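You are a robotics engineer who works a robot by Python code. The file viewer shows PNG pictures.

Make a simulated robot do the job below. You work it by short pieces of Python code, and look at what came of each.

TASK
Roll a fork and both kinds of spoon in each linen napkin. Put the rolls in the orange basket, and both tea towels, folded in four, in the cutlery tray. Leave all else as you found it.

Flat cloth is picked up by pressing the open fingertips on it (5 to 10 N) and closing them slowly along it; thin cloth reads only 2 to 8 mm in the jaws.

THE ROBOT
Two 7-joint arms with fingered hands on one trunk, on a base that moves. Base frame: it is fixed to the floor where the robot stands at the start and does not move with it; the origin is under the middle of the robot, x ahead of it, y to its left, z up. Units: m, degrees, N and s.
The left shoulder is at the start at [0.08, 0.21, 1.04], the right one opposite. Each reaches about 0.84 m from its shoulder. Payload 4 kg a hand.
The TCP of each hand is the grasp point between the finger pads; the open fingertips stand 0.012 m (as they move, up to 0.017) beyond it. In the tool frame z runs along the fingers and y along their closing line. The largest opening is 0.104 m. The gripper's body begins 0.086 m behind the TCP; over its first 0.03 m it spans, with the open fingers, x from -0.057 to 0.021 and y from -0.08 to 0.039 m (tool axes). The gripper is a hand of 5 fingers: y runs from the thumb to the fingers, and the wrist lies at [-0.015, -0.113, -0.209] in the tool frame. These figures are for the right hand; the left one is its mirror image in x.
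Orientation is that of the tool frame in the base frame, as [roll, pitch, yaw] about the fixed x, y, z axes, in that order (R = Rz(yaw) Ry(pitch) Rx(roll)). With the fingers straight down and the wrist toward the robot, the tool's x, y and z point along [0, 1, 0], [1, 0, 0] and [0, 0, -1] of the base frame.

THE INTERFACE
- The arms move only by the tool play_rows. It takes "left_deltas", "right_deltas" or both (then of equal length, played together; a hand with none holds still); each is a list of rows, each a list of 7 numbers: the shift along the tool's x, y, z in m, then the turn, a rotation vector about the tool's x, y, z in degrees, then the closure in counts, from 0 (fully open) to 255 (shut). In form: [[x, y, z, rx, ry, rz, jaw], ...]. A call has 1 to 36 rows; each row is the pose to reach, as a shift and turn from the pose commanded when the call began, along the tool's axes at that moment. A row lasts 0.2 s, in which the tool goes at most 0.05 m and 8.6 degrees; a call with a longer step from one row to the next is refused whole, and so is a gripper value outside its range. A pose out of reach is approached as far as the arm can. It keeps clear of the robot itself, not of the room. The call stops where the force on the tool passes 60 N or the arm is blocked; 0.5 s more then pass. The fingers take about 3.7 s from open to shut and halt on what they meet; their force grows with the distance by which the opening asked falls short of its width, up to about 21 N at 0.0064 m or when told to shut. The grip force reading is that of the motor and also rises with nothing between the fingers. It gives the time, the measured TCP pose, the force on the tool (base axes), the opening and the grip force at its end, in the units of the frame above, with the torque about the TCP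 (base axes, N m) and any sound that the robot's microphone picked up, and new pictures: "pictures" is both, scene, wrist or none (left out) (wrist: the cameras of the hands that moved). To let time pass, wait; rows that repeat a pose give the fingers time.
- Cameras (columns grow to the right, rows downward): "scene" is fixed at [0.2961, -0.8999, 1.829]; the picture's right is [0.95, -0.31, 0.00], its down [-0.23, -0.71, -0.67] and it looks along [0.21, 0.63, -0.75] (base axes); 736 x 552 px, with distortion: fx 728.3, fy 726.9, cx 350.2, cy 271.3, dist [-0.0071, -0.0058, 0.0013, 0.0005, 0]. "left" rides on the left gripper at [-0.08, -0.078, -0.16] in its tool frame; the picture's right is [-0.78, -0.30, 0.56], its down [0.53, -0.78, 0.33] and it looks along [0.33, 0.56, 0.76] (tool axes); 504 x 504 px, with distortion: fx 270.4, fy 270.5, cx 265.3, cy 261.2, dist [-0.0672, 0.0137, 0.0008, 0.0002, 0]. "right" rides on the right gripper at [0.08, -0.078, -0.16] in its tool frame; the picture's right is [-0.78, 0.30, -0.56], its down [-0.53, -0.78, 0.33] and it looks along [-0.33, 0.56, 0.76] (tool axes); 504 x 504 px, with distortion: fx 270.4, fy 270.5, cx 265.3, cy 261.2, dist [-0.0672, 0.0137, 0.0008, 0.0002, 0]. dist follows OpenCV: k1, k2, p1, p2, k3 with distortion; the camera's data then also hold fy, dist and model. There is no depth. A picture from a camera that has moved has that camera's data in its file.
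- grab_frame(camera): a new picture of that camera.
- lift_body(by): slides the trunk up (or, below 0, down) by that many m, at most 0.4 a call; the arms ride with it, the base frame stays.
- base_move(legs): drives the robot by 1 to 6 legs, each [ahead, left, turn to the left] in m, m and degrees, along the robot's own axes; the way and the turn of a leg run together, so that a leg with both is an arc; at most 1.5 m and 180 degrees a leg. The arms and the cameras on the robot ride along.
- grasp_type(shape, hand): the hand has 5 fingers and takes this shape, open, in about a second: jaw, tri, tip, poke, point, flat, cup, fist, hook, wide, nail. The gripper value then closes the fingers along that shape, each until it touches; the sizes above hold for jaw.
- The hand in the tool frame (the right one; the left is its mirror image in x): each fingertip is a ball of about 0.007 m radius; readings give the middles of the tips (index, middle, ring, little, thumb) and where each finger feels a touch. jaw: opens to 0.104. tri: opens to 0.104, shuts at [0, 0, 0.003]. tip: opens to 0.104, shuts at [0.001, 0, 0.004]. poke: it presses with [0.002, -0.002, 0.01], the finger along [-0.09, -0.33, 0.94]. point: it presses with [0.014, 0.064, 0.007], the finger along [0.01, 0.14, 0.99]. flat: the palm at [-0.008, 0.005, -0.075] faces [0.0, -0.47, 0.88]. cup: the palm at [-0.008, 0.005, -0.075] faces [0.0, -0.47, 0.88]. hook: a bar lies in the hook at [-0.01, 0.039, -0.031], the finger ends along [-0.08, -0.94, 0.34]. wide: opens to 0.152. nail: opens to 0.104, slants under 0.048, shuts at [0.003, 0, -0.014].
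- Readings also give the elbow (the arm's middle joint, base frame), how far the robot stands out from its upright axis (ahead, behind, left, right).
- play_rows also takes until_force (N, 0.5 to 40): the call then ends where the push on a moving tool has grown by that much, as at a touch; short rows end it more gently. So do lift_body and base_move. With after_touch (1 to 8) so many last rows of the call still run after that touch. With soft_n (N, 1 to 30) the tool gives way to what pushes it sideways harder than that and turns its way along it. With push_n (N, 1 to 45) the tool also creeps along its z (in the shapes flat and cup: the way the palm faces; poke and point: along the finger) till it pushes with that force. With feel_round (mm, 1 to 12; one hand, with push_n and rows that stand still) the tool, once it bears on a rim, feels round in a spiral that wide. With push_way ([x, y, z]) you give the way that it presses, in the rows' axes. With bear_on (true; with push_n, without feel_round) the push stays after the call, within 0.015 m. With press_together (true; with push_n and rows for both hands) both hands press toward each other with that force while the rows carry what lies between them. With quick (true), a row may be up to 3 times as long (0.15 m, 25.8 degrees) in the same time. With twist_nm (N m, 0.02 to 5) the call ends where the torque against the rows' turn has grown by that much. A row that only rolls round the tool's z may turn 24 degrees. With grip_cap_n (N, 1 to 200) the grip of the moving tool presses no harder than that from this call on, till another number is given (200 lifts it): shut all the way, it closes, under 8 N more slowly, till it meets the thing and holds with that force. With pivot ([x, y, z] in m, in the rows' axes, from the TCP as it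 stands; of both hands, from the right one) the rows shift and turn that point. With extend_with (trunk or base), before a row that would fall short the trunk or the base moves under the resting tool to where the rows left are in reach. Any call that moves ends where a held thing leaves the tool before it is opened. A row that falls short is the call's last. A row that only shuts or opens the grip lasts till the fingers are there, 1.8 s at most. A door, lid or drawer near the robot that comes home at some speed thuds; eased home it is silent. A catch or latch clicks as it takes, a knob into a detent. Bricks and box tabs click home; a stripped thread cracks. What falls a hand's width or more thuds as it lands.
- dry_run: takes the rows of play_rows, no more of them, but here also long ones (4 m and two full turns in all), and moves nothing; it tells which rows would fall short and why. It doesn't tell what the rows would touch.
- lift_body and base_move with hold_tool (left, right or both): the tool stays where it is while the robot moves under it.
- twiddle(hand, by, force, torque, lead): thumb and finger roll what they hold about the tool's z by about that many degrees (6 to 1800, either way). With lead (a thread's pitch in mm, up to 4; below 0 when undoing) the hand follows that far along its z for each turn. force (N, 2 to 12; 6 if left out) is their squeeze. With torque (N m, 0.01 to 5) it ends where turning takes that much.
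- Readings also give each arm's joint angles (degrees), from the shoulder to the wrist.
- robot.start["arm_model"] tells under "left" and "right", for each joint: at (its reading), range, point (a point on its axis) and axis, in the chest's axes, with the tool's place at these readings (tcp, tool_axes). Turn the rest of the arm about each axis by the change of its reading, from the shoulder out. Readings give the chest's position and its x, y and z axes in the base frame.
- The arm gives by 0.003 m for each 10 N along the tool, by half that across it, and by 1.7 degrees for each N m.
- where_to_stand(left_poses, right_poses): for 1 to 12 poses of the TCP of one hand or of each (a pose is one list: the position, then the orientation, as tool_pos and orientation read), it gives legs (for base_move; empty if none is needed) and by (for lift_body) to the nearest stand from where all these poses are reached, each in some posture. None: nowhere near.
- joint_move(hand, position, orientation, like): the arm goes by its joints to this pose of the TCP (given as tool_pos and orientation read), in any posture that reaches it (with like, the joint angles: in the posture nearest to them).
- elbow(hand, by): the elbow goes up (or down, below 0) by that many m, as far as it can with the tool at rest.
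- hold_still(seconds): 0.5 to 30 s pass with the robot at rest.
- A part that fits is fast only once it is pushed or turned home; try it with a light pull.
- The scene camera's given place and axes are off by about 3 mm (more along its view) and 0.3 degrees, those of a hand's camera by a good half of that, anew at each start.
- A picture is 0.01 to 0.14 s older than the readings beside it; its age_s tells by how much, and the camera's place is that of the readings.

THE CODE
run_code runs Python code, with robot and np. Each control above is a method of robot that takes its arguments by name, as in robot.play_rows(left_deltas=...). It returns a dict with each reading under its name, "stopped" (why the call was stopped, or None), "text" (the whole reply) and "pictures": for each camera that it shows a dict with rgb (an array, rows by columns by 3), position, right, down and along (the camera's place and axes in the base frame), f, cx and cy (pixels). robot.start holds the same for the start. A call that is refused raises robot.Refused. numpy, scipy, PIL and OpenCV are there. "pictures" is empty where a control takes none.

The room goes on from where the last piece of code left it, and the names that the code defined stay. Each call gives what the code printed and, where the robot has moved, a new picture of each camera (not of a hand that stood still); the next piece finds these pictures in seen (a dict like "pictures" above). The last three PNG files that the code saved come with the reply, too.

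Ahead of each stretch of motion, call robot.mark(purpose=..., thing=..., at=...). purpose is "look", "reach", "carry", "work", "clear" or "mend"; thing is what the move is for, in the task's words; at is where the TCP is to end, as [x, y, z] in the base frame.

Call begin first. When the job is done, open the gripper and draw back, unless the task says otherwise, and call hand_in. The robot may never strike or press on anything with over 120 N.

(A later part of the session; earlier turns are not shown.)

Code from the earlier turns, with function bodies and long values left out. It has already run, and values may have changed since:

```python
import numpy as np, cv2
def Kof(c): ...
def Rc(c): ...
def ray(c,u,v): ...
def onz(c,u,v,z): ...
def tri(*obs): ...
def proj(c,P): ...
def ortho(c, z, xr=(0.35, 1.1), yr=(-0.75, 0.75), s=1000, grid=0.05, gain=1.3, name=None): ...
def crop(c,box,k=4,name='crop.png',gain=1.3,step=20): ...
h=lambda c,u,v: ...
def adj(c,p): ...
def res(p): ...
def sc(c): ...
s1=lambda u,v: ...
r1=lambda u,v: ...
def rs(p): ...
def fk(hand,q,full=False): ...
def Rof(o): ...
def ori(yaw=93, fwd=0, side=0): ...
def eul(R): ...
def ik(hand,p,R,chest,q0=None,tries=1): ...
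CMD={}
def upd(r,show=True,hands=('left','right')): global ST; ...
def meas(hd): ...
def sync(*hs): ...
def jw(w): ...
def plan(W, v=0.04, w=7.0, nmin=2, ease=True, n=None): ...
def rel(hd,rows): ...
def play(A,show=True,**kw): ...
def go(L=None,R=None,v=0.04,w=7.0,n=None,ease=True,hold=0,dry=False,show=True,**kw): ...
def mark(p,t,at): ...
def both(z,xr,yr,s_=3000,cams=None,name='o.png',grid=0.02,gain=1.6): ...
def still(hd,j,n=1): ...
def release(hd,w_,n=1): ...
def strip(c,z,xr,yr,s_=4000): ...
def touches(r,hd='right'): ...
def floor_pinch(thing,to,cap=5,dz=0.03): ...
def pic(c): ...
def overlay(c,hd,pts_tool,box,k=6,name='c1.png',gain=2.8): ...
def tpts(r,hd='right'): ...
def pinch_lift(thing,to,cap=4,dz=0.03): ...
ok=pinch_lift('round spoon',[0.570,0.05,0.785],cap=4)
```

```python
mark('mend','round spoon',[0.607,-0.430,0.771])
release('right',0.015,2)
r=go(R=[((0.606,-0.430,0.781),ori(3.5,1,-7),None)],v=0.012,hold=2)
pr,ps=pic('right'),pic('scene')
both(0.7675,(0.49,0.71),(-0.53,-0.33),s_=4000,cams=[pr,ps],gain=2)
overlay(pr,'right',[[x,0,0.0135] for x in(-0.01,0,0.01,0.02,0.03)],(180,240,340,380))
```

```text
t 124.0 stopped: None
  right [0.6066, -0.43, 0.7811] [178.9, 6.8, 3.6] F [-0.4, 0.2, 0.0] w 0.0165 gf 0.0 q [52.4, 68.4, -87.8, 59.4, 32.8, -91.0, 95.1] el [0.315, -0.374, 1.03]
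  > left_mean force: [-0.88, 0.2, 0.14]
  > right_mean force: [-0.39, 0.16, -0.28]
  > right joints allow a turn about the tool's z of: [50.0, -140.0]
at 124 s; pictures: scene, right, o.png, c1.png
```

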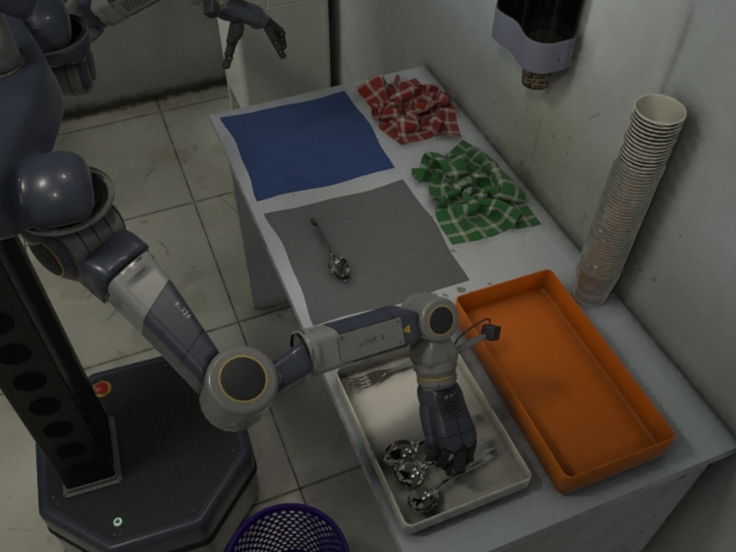

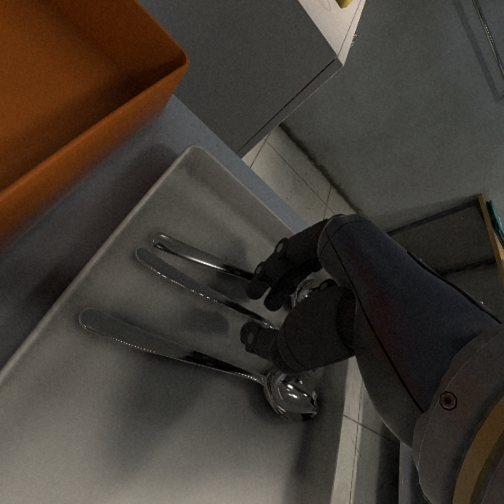

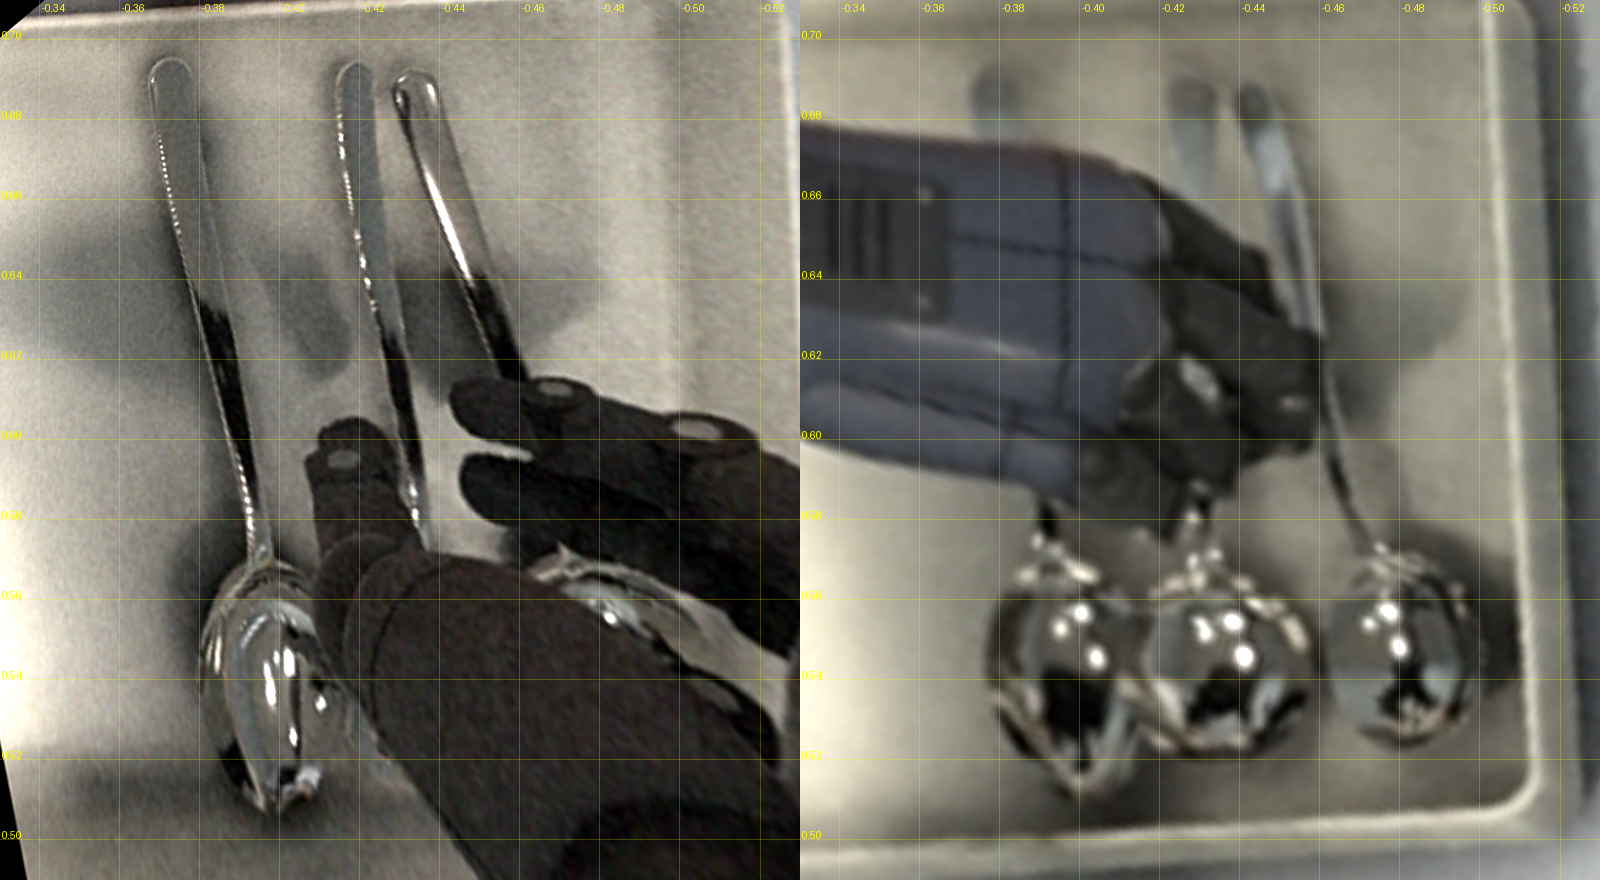

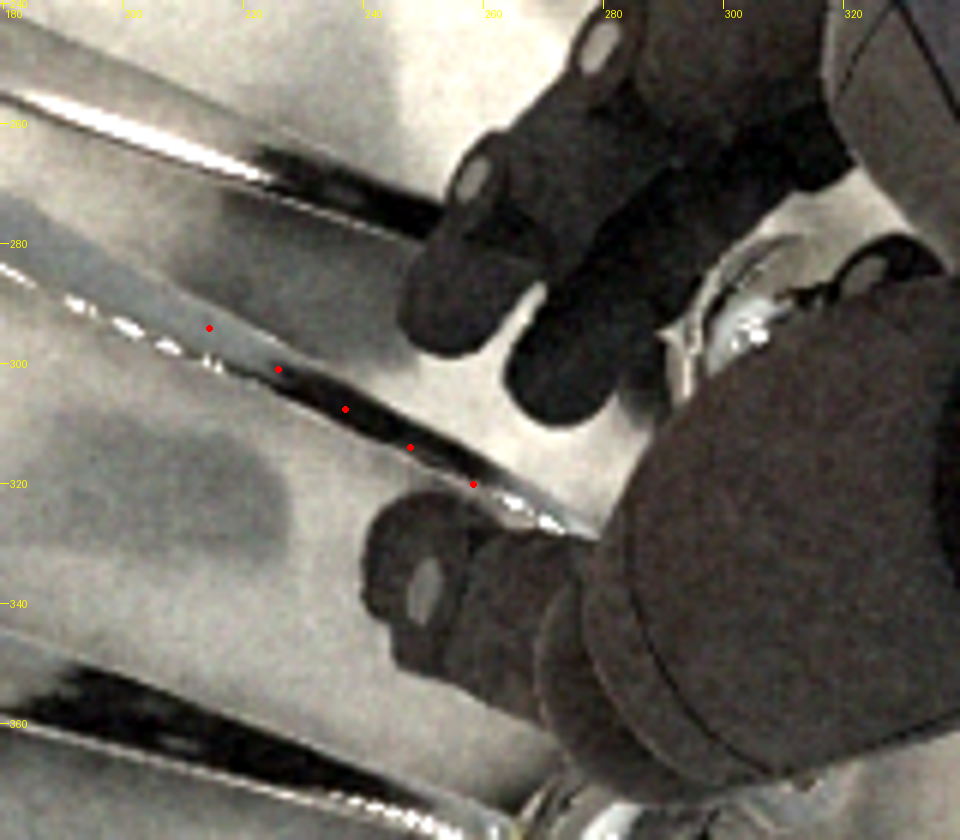

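```python
r=go(R=[((0.610,-0.4308,0.7712),ori(5.5,0,-8),jw(0.013))],v=0.006,hold=1)
ok=pinch_lift('round spoon',[0.570,0.08,0.785],cap=7);print(ok)
```

```text
t 125.1 stopped: None
  right [0.6098, -0.4305, 0.7711] [179.9, 7.8, 5.3] F [-0.8, 0.9, 1.3] w 0.0152 gf 0.1 q [51.5, 67.9, -87.7, 56.9, 33.2, -89.0, 92.7] el [0.318, -0.37, 1.027]
  > right joints allow a turn about the tool's z of: [40.0, -140.0]
t 126.6 stopped: None
  right [0.61, -0.4307, 0.7717] [179.9, 7.7, 5.3] F [-0.5, 0.2, 1.7] w 0.002 gf 7.4 q [51.5, 67.9, -87.7, 56.9, 33.2, -89.0, 92.7] el [0.318, -0.37, 1.028]
  > left_mean force: [-0.87, 0.25, 0.11]
  > right_mean force: [-0.75, 0.63, 1.43]
  > right_touch: [[0.0084, 0.0018, 0.0042], [-0.0091, 0.0019, 0.0033], -, -, [0.0007, -0.0048, 0.0044]]
  > right joints allow a turn about the tool's z of: [40.0, -140.0]
[[0.0086, 0.0072, 0.0041], [-0.0094, 0.007, 0.0045], [-0.0248, -0.0072, -0.0612], [-0.0361, -0.0069, -0.0675], [0.0001, -0.0105, 0.0033]]
t 127.9 stopped: stopped in row 5 (right hand): the held thing left the tool; the commanded pose is now the measured one
  right [0.6098, -0.4308, 0.7983] [-180.0, 8.1, 5.6] F [0.2, 0.3, -1.3] w 0.0 gf 0.1 q [52.3, 70.8, -87.2, 59.5, 35.3, -91.9, 91.5] el [0.318, -0.377, 1.041]
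  > right joints allow a turn about the tool's z of: [50.0, -140.0]
  > stopped in row 5 (right hand): the held thing left the tool; the commanded pose is now the measured one
False
at 128 s; pictures: scene, right
```

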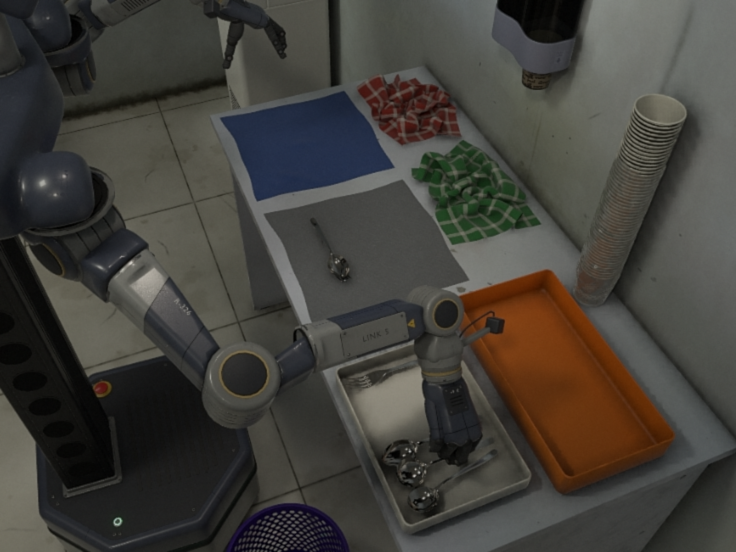

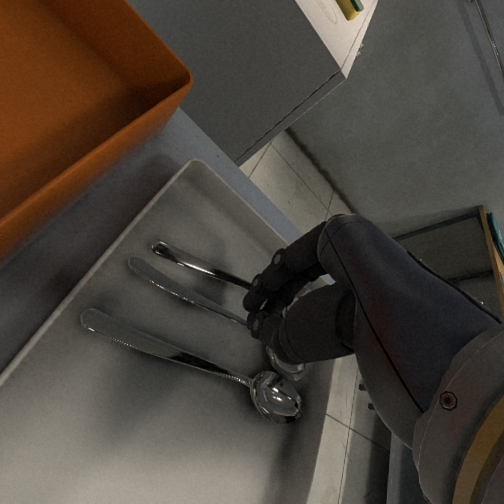

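```python
pr,ps=pic('right'),pic('scene')
both(0.771,(0.49,0.71),(-0.53,-0.33),s_=4000,cams=[pr,ps],gain=2)
print(pr['position'])
```

```text
[ 0.7021 -0.3434  0.9465]
at 128 s; pictures: o.png
```

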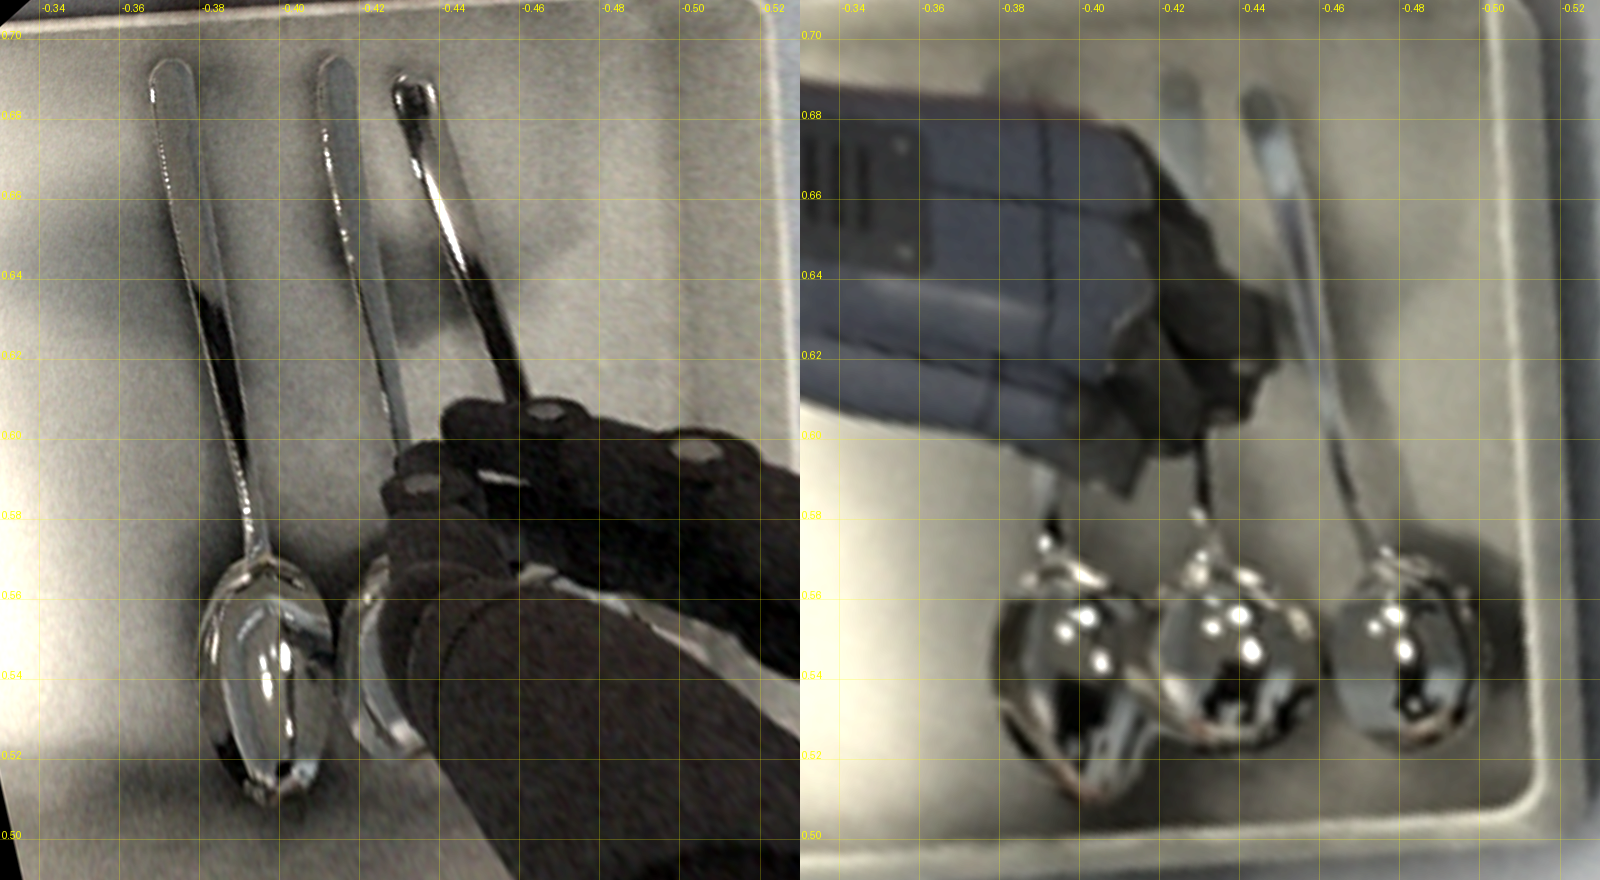

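```python
mark('mend','round spoon',[0.586,-0.432,0.7745])
release('right',0.014,1)
r=go(R=[((0.587,-0.432,0.786),ori(6,0,-1),None),((0.586,-0.4322,0.7745),ori(6,0,0),None)],v=0.012,hold=1)
overlay(pic('right'),'right',[[x,0,0.004] for x in(-0.01,0,0.01,0.02,0.03)],(180,240,340,380))
```

```text
t 130.1 stopped: None
  right [0.5855, -0.4329, 0.7744] [-180.0, 0.0, 6.1] F [0.4, 0.5, 0.1] w 0.0134 gf 0.2 q [63.2, 65.1, -89.6, 71.9, 29.0, -86.6, 97.7] el [0.266, -0.392, 1.014]
  > right joints allow a turn about the tool's z of: [70.0, -160.0]
at 130 s; pictures: scene, right, c1.png
```

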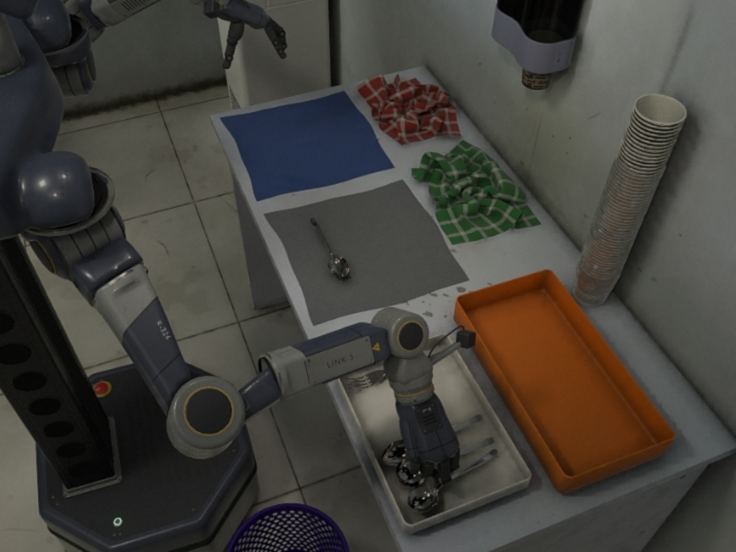

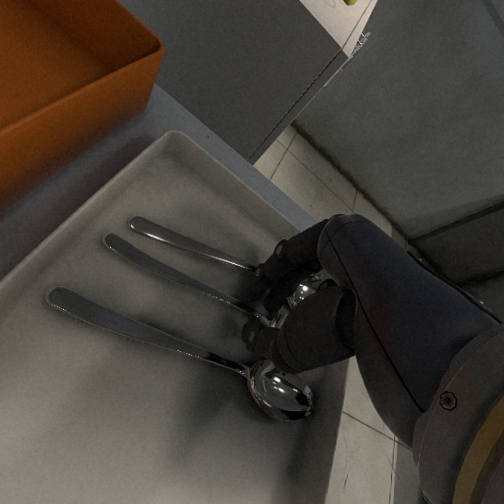

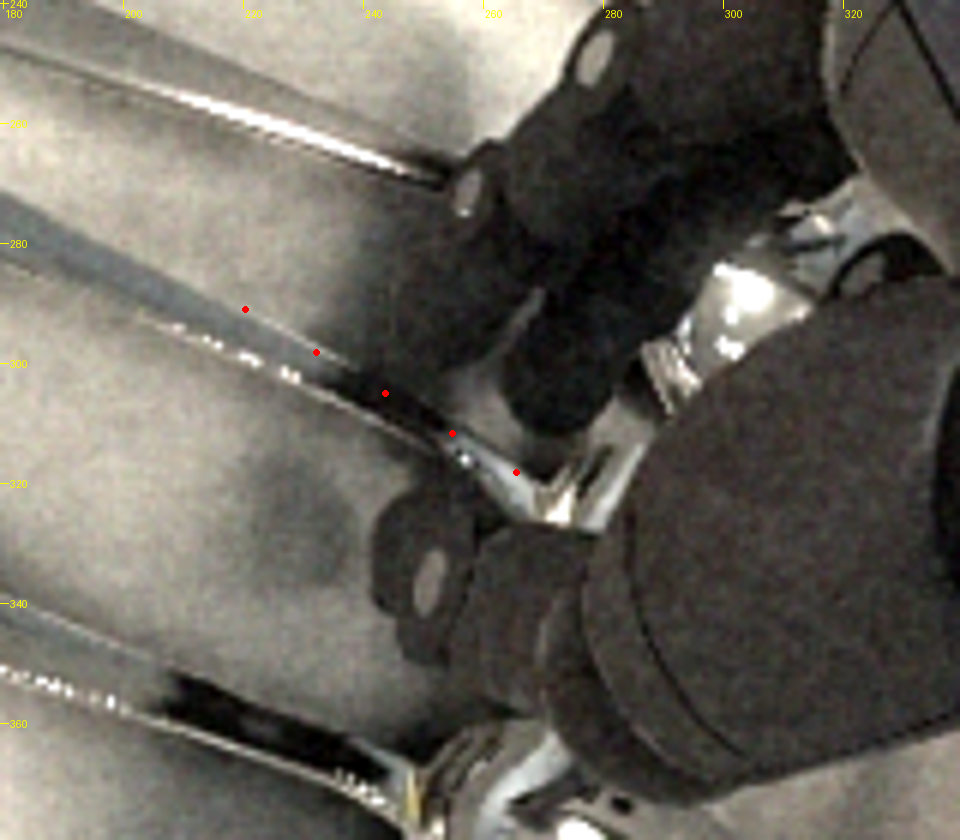

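```python
r=go(R=[((0.5868,-0.4311,0.7745),ori(6,0,3),None)],n=2,show=False)
r=play(still('right',255,2),grip_cap_n=5);print(r['right_fingertips'])
if touches(r)>=3:
    mark('carry','round spoon',[0.570,0.05,0.785])
    r=go(R=[(CMD['right'][0]+[0,0,0.024],None,255)],v=0.005)
```

```text
t 132.3 stopped: None
  right [0.5869, -0.4313, 0.7744] [179.8, -2.8, 6.1] F [-0.7, -0.3, 0.8] w 0.0009 gf 4.8 q [65.0, 64.1, -89.8, 74.1, 27.4, -85.1, 99.4] el [0.257, -0.394, 1.01]
  > left_mean force: [-0.84, 0.35, 0.31]
  > right_mean force: [-0.61, -0.21, 0.67]
  > right_touch: [[0.0091, 0.0023, 0.0052], [-0.0078, 0.0024, 0.0051], -, -, [0.0003, -0.0031, 0.0032]]
  > right joints allow a turn about the tool's z of: [80.0, -70.0]
[[0.0093, 0.007, 0.0036], [-0.0074, 0.0071, 0.0038], [-0.0246, -0.0076, -0.0616], [-0.0364, -0.0077, -0.0669], [-0.0002, -0.0087, 0.0031]]
t 134.2 stopped: None
  right [0.5867, -0.4315, 0.7983] [179.8, -2.8, 6.2] F [-0.7, -0.6, -0.8] w 0.0 gf 5.4 q [65.4, 66.9, -88.8, 76.4, 29.9, -87.7, 98.8] el [0.257, -0.4, 1.022]
  > right joints allow a turn about the tool's z of: [80.0, -170.0]
at 134 s; pictures: scene, right
```

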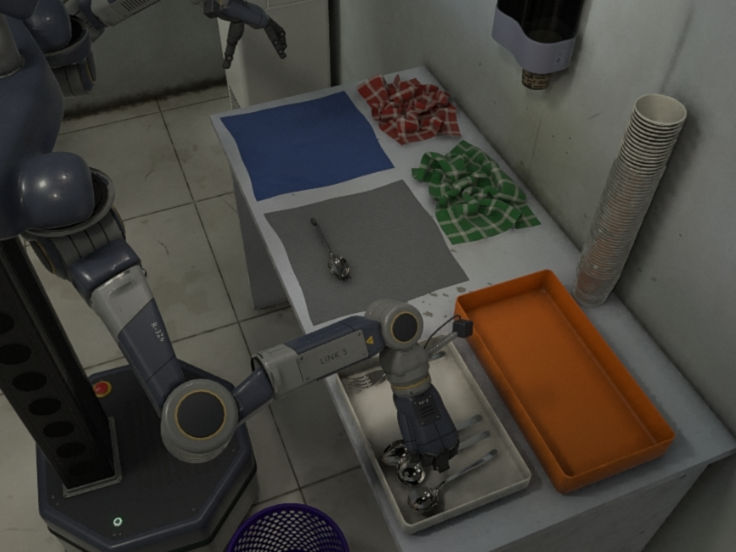

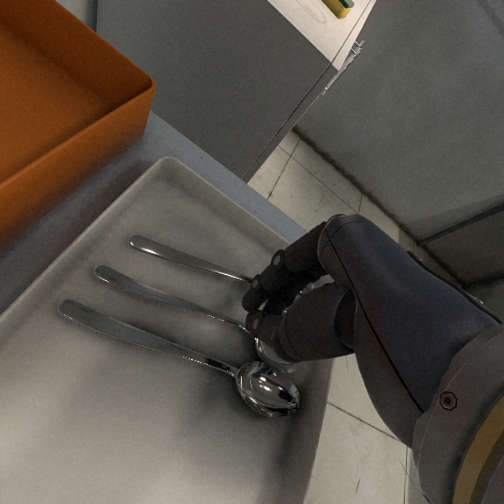

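```python
pr,ps=pic('right'),pic('scene')
both(0.770,(0.49,0.71),(-0.53,-0.33),s_=4000,cams=[pr,ps],gain=2)
print(pr['position'])
```

```text
[ 0.6486 -0.3458  0.9628]
at 134 s; pictures: o.png
```

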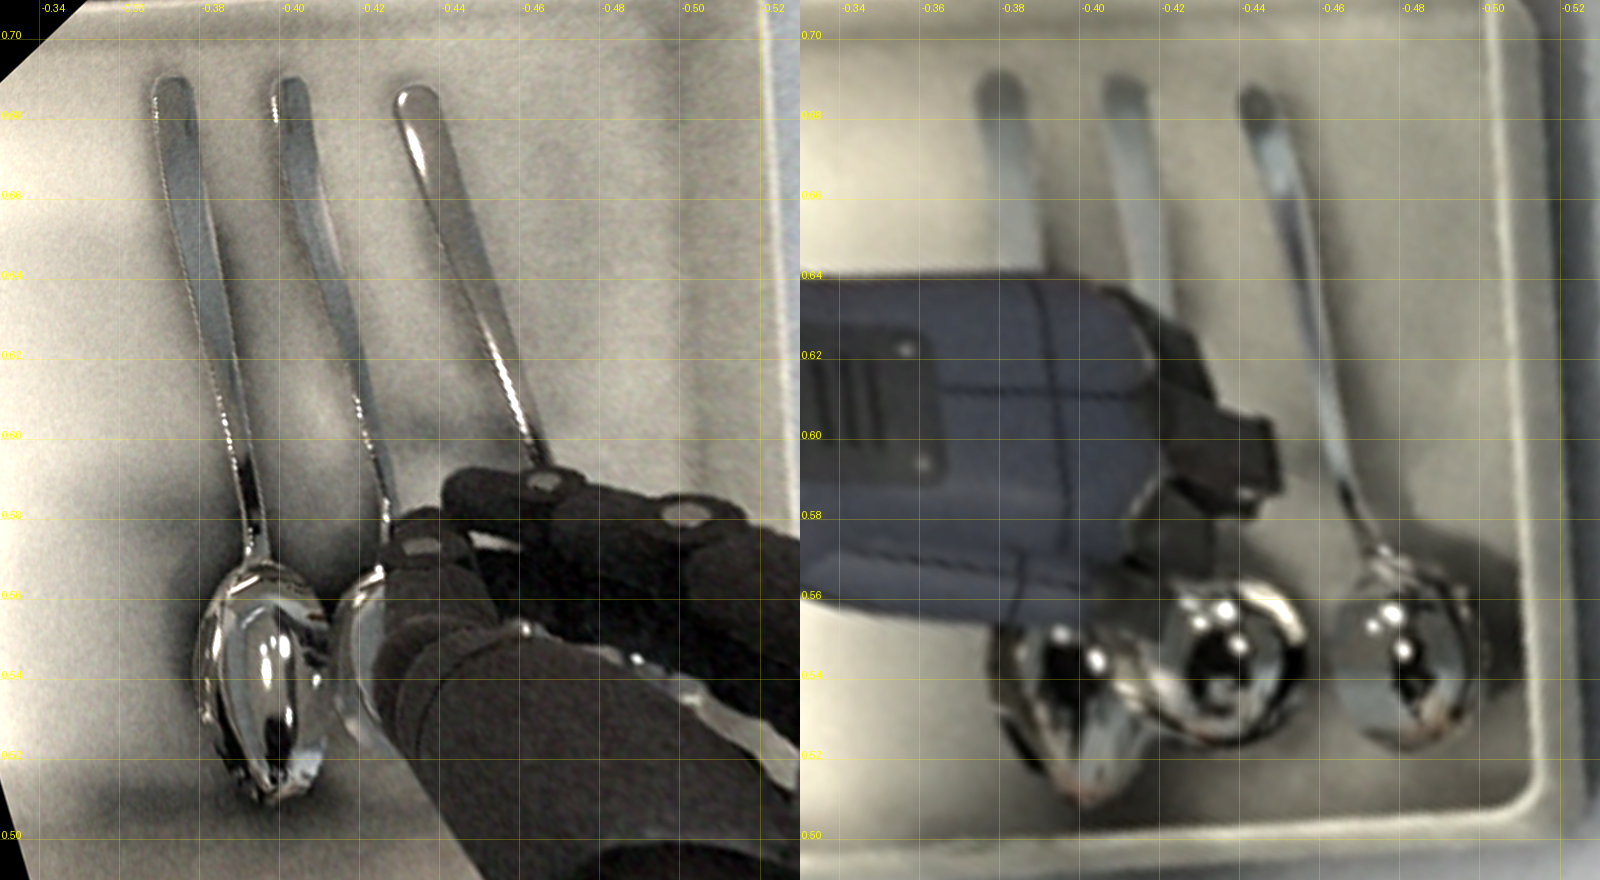

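```python
mark('mend','round spoon',[0.577,-0.367,0.773])
release('right',0.014,1)
r=go(R=[((0.586,-0.4265,0.786),ori(10,0,0),None),((0.586,-0.4265,0.773),ori(10,0,0),None)],v=0.012,show=False)
r=go(R=[((0.580,-0.403,0.773),ori(6),jw(0.04)),((0.576,-0.367,0.773),ori(4),jw(0.058))],v=0.007)
r=go(R=[((0.574,-0.385,0.780),ori(4),jw(0.056)),((0.56,-0.395,0.80),ori(4),jw(0.056))],v=0.015,hold=2)
pr,ps=pic('right'),pic('scene')
both(0.770,(0.49,0.71),(-0.50,-0.28),s_=3500,cams=[pr,ps],gain=2)
```

```text
t 139.4 stopped: None
  right [0.5757, -0.3671, 0.7734] [179.8, 0.1, 4.2] F [-0.7, -0.8, 0.8] w 0.0565 gf 0.1 q [59.7, 62.2, -90.3, 79.5, 27.1, -96.0, 106.8] el [0.278, -0.38, 1.001]
  > right joints allow a turn about the tool's z of: [100.0, -90.0]
t 141.1 stopped: None
  right [0.5603, -0.3952, 0.8002] [179.9, 0.1, 4.2] F [-0.5, 0.3, 0.5] w 0.0563 gf 0.1 q [65.2, 65.1, -89.6, 83.4, 29.1, -96.7, 103.1] el [0.257, -0.396, 1.015]
  > left_mean force: [-0.89, 0.39, 0.41]
  > right_mean force: [-0.62, 0.22, 0.58]
  > right joints allow a turn about the tool's z of: [110.0, -220.0]
at 141 s; pictures: scene, right, o.png
```

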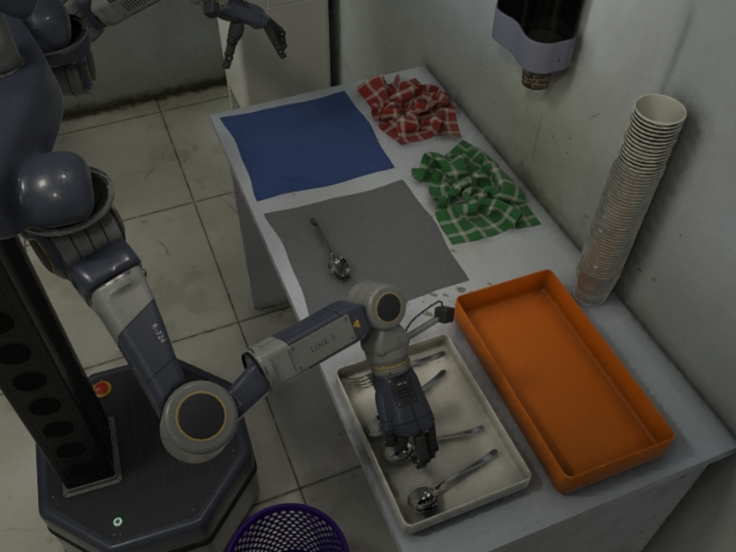

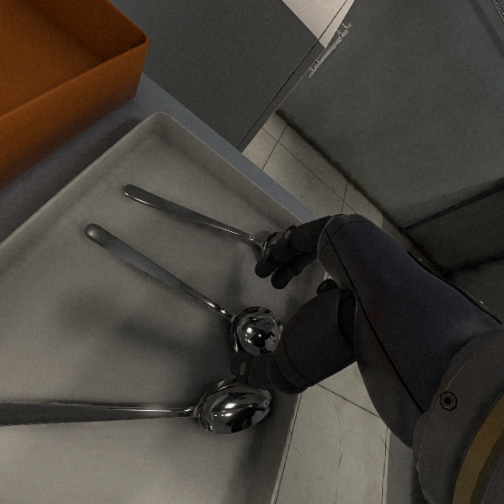

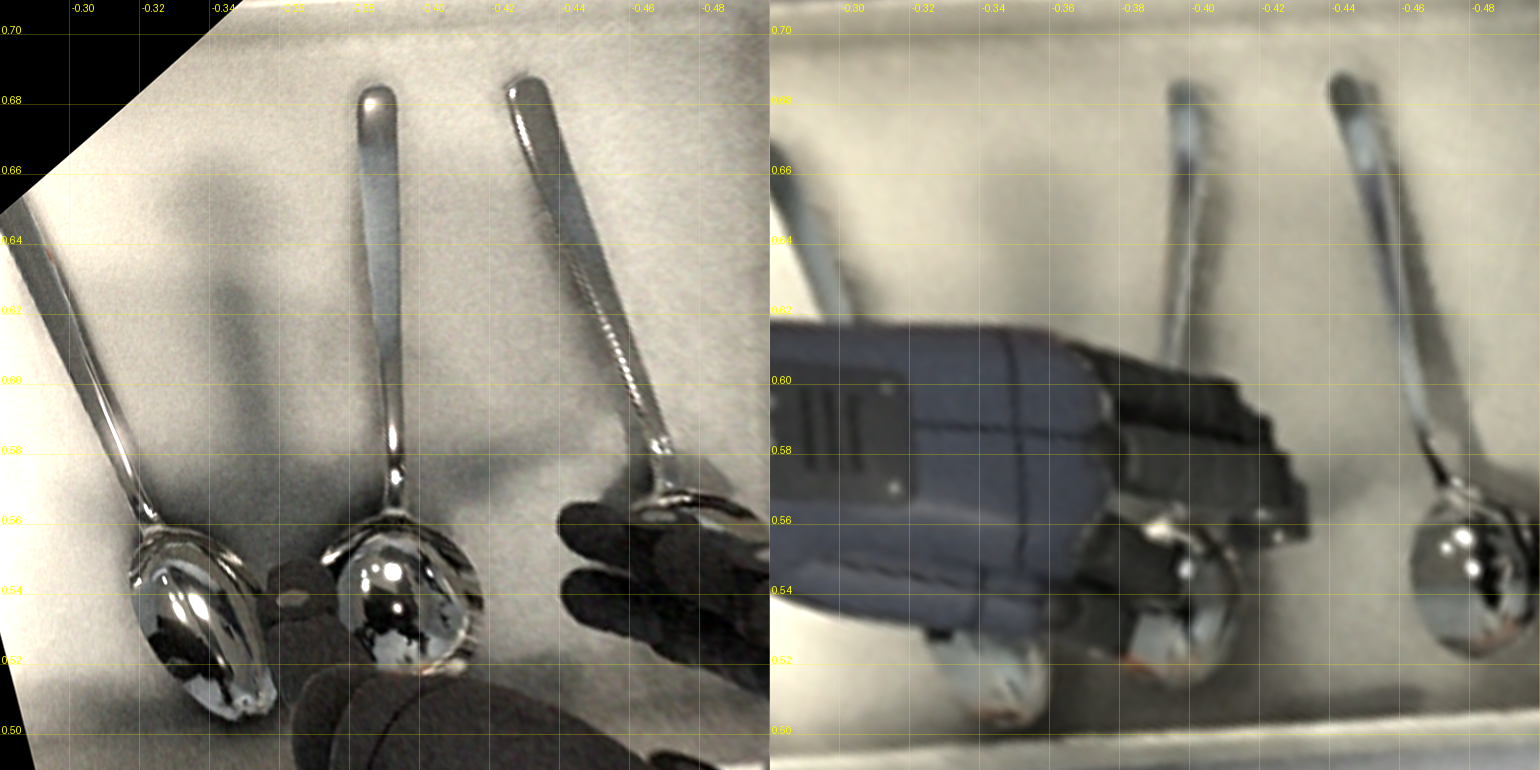

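```python
mark('mend','round spoon',[0.540,-0.394,0.772])
r=go(R=[((0.541,-0.393,0.79),ori(0,9,0),jw(0.051)),((0.540,-0.3938,0.7718),ori(0,11,0),jw(0.051))],v=0.012,hold=1)
r=play(still('right',255,2),grip_cap_n=10);print(r['right_fingertips'])
if touches(r)>=3:
    mark('carry','round spoon',[0.570,0.01,0.785])
    r=go(R=[(CMD['right'][0]+[0,0,0.03],None,255)],v=0.008)
```

```text
t 142.8 stopped: None
  right [0.54, -0.3934, 0.7726] [169.0, -0.3, -0.1] F [0.1, 0.1, 2.9] w 0.0508 gf 0.2 q [63.3, 61.4, -98.1, 84.1, 18.7, -101.4, 115.2] el [0.262, -0.386, 0.999]
  > right_touch: [-, -, -, -, [0.0029, -0.0371, 0.0113]]
  > right joints allow a turn about the tool's z of: [80.0, -100.0]
t 144.3 stopped: None
  right [0.5401, -0.3935, 0.7718] [169.0, -0.3, -0.1] F [-0.2, 0.2, 0.8] w 0.0277 gf 4.7 q [63.3, 61.3, -98.1, 84.1, 18.7, -101.3, 115.2] el [0.262, -0.386, 0.999]
  > left_mean force: [-0.84, 0.38, 0.42]
  > right_mean force: [0.15, 0.3, 1.86]
  > right_touch: [-, -, -, -, [0.0, -0.0143, 0.0091]]
  > right joints allow a turn about the tool's z of: [80.0, -100.0]
[[0.0077, 0.0185, 0.0024], [-0.0091, 0.0171, 0.0018], [-0.025, -0.0071, -0.0606], [-0.0362, -0.0076, -0.067], [0.0011, -0.0127, 0.0009]]
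at 144 s; pictures: scene, right
```

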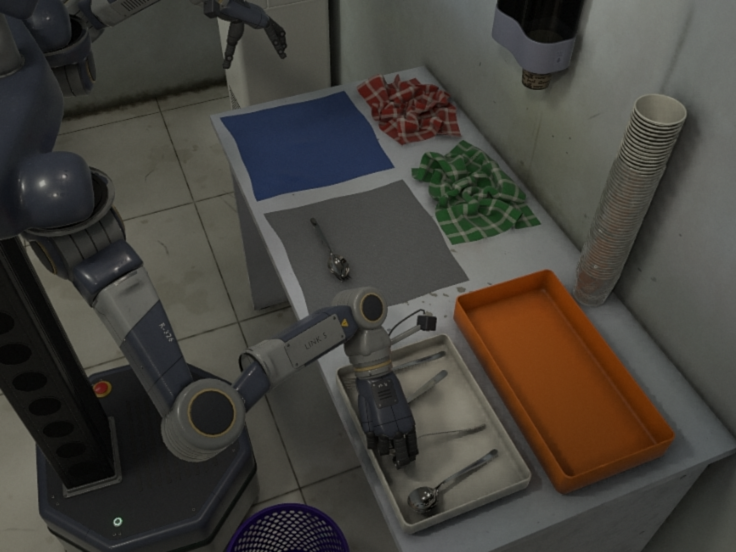

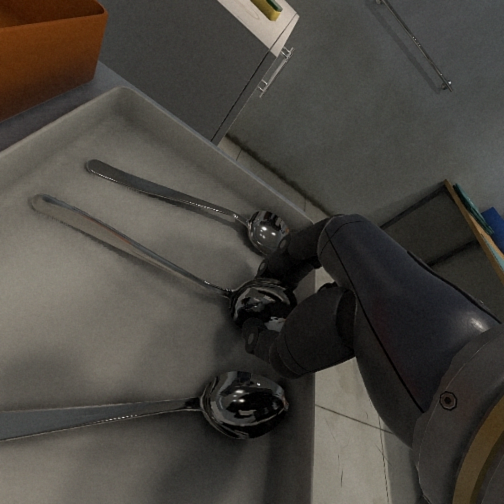

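```python
pr,ps=pic('right'),pic('scene')
overlay(pr,'right',[[x,0,0.004] for x in(-0.01,0,0.01,0.02,0.03)],(170,220,340,390))
crop(ps,(350,390,510,520),k=6,name='c2.png',gain=1.8)
```

```text
at 144 s; pictures: c1.png, c2.png
```

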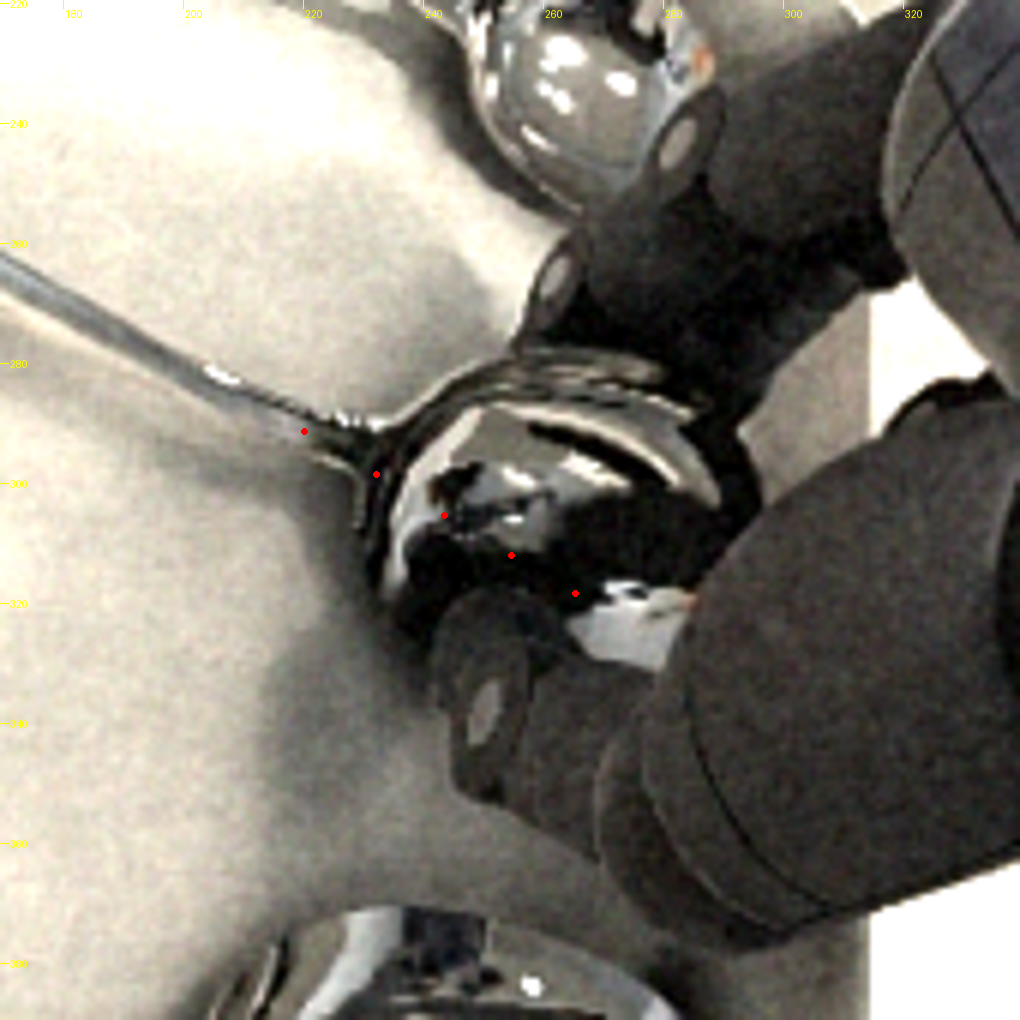

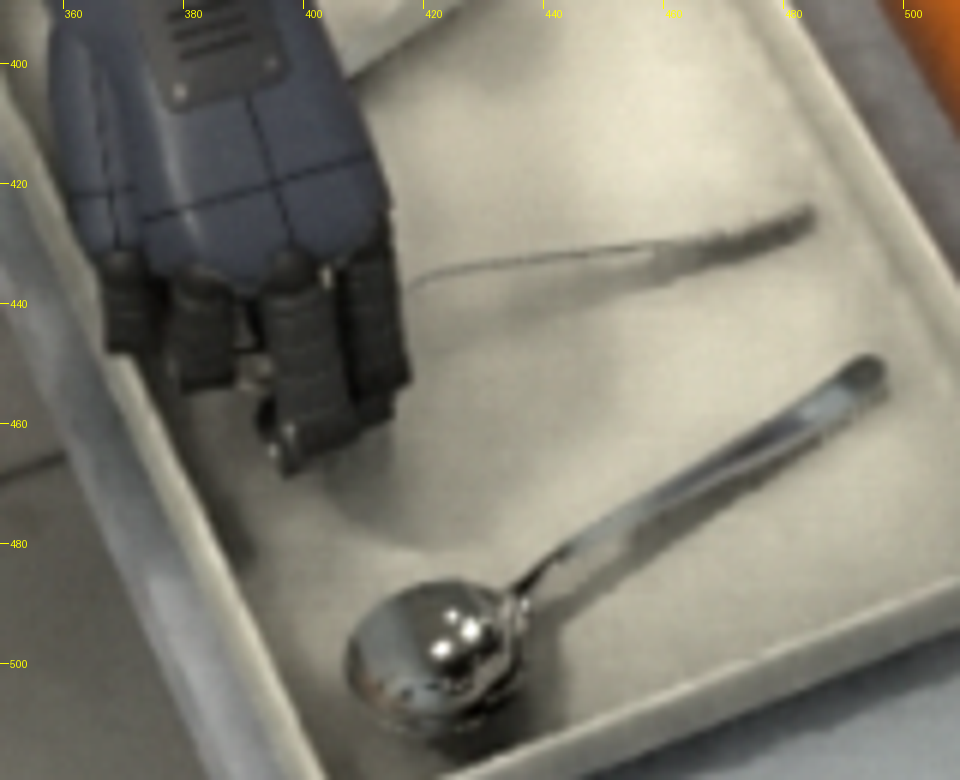

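```python
r=go(R=[(CMD['right'][0]+[0,0,0.001],None,255)],n=2,hold=8,grip_cap_n=10);print(r['right_fingertips'])
overlay(pic('right'),'right',[[x,0,0.004] for x in(-0.01,0,0.01,0.02,0.03)],(170,220,340,390))
```

```text
t 146.4 stopped: None
  right [0.5401, -0.3935, 0.7719] [169.0, -0.3, -0.1] F [-0.2, 0.4, 0.8] w 0.0244 gf 4.6 q [63.3, 61.4, -98.1, 84.1, 18.7, -101.3, 115.2] el [0.262, -0.386, 0.999]
  > left_mean force: [-0.87, 0.36, 0.39]
  > right_mean force: [-0.09, 0.4, 0.81]
  > right_touch: [-, -, -, -, [-0.0021, -0.0182, 0.0101]]
  > right joints allow a turn about the tool's z of: [80.0, -100.0]
[[0.0083, 0.017, 0.0044], [-0.0093, 0.0163, 0.0033], [-0.0244, -0.0052, -0.064], [-0.0374, -0.0062, -0.0695], [-0.0005, -0.0165, 0.0014]]
at 146 s; pictures: scene, right, c1.png
```

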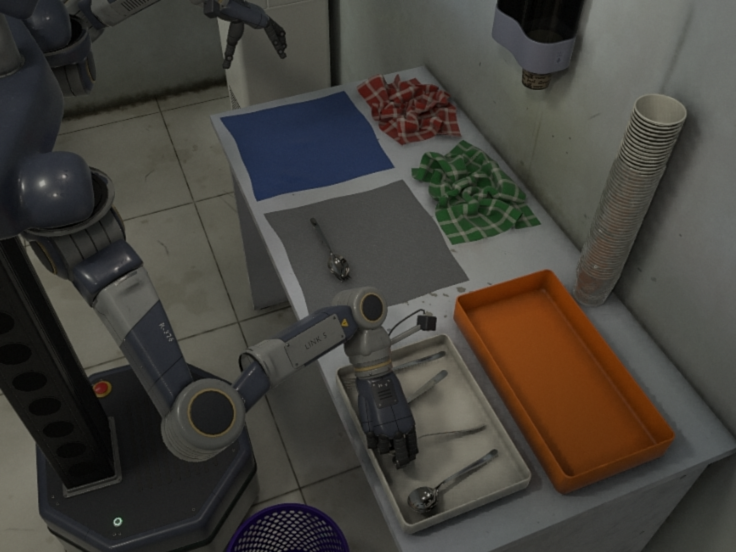

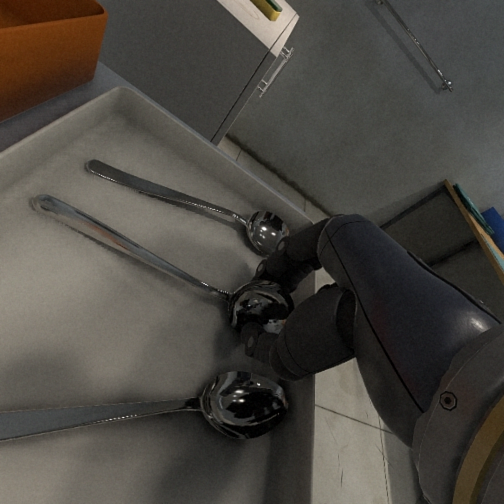

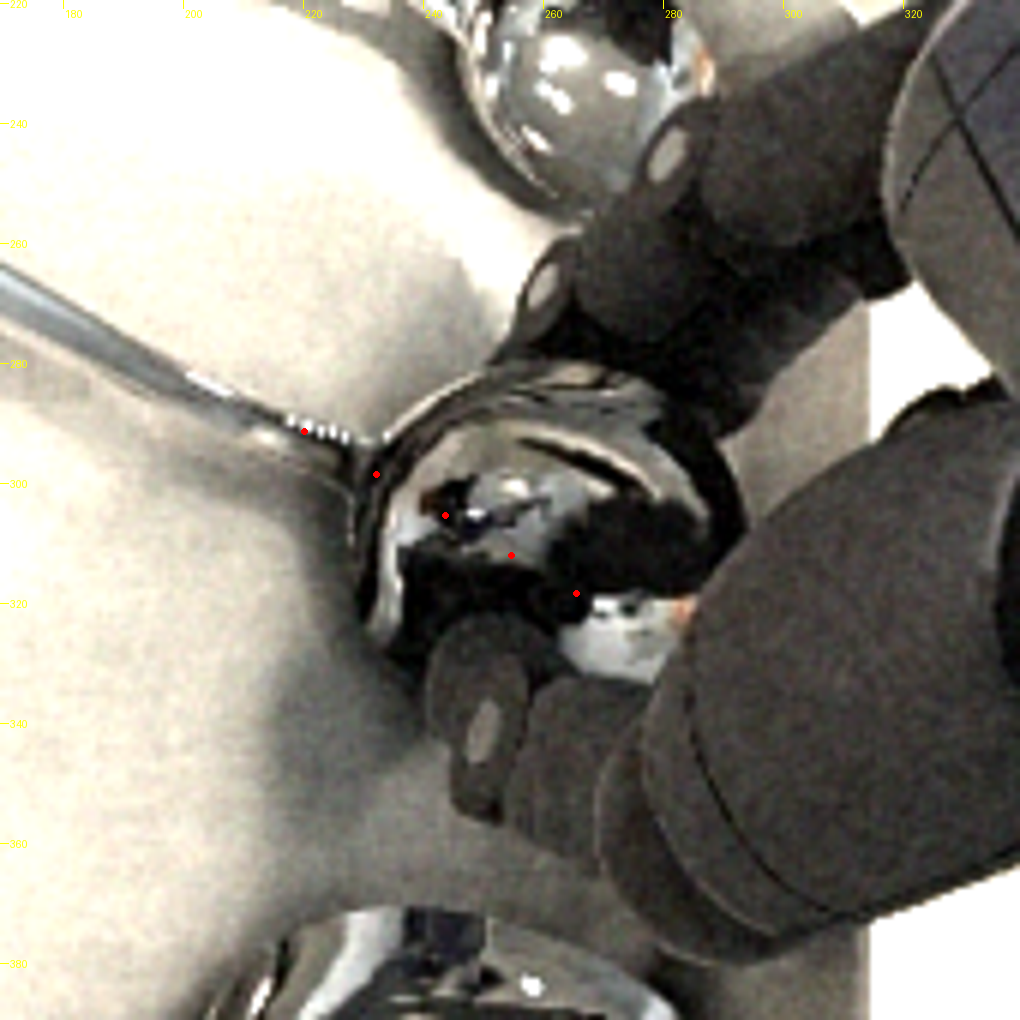

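```python
r=go(R=[(np.array([0.541,-0.3935,0.777]),None,255)],n=3,hold=6,grip_cap_n=10);print(r['right_fingertips'])
overlay(pic('right'),'right',[[x,0,0.004] for x in(-0.01,0,0.01,0.02,0.03)],(170,220,340,390))
```

```text
t 148.3 stopped: None
  right [0.541, -0.3929, 0.7766] [169.0, -0.3, -0.1] F [-0.7, -0.1, 0.2] w 0.0244 gf 4.5 q [63.2, 61.7, -97.6, 84.5, 18.9, -101.9, 114.9] el [0.263, -0.386, 1.001]
  > left_mean force: [-0.85, 0.34, 0.38]
  > right_mean force: [-0.74, -0.08, 0.1]
  > right_touch: [-, -, -, -, [-0.0008, -0.0172, 0.0099]]
  > right joints allow a turn about the tool's z of: [80.0, -100.0]
[[0.0083, 0.017, 0.0044], [-0.0093, 0.0163, 0.0033], [-0.0244, -0.0052, -0.064], [-0.0374, -0.0062, -0.0695], [-0.0005, -0.0165, 0.0014]]
at 148 s; pictures: scene, right, c1.png
```

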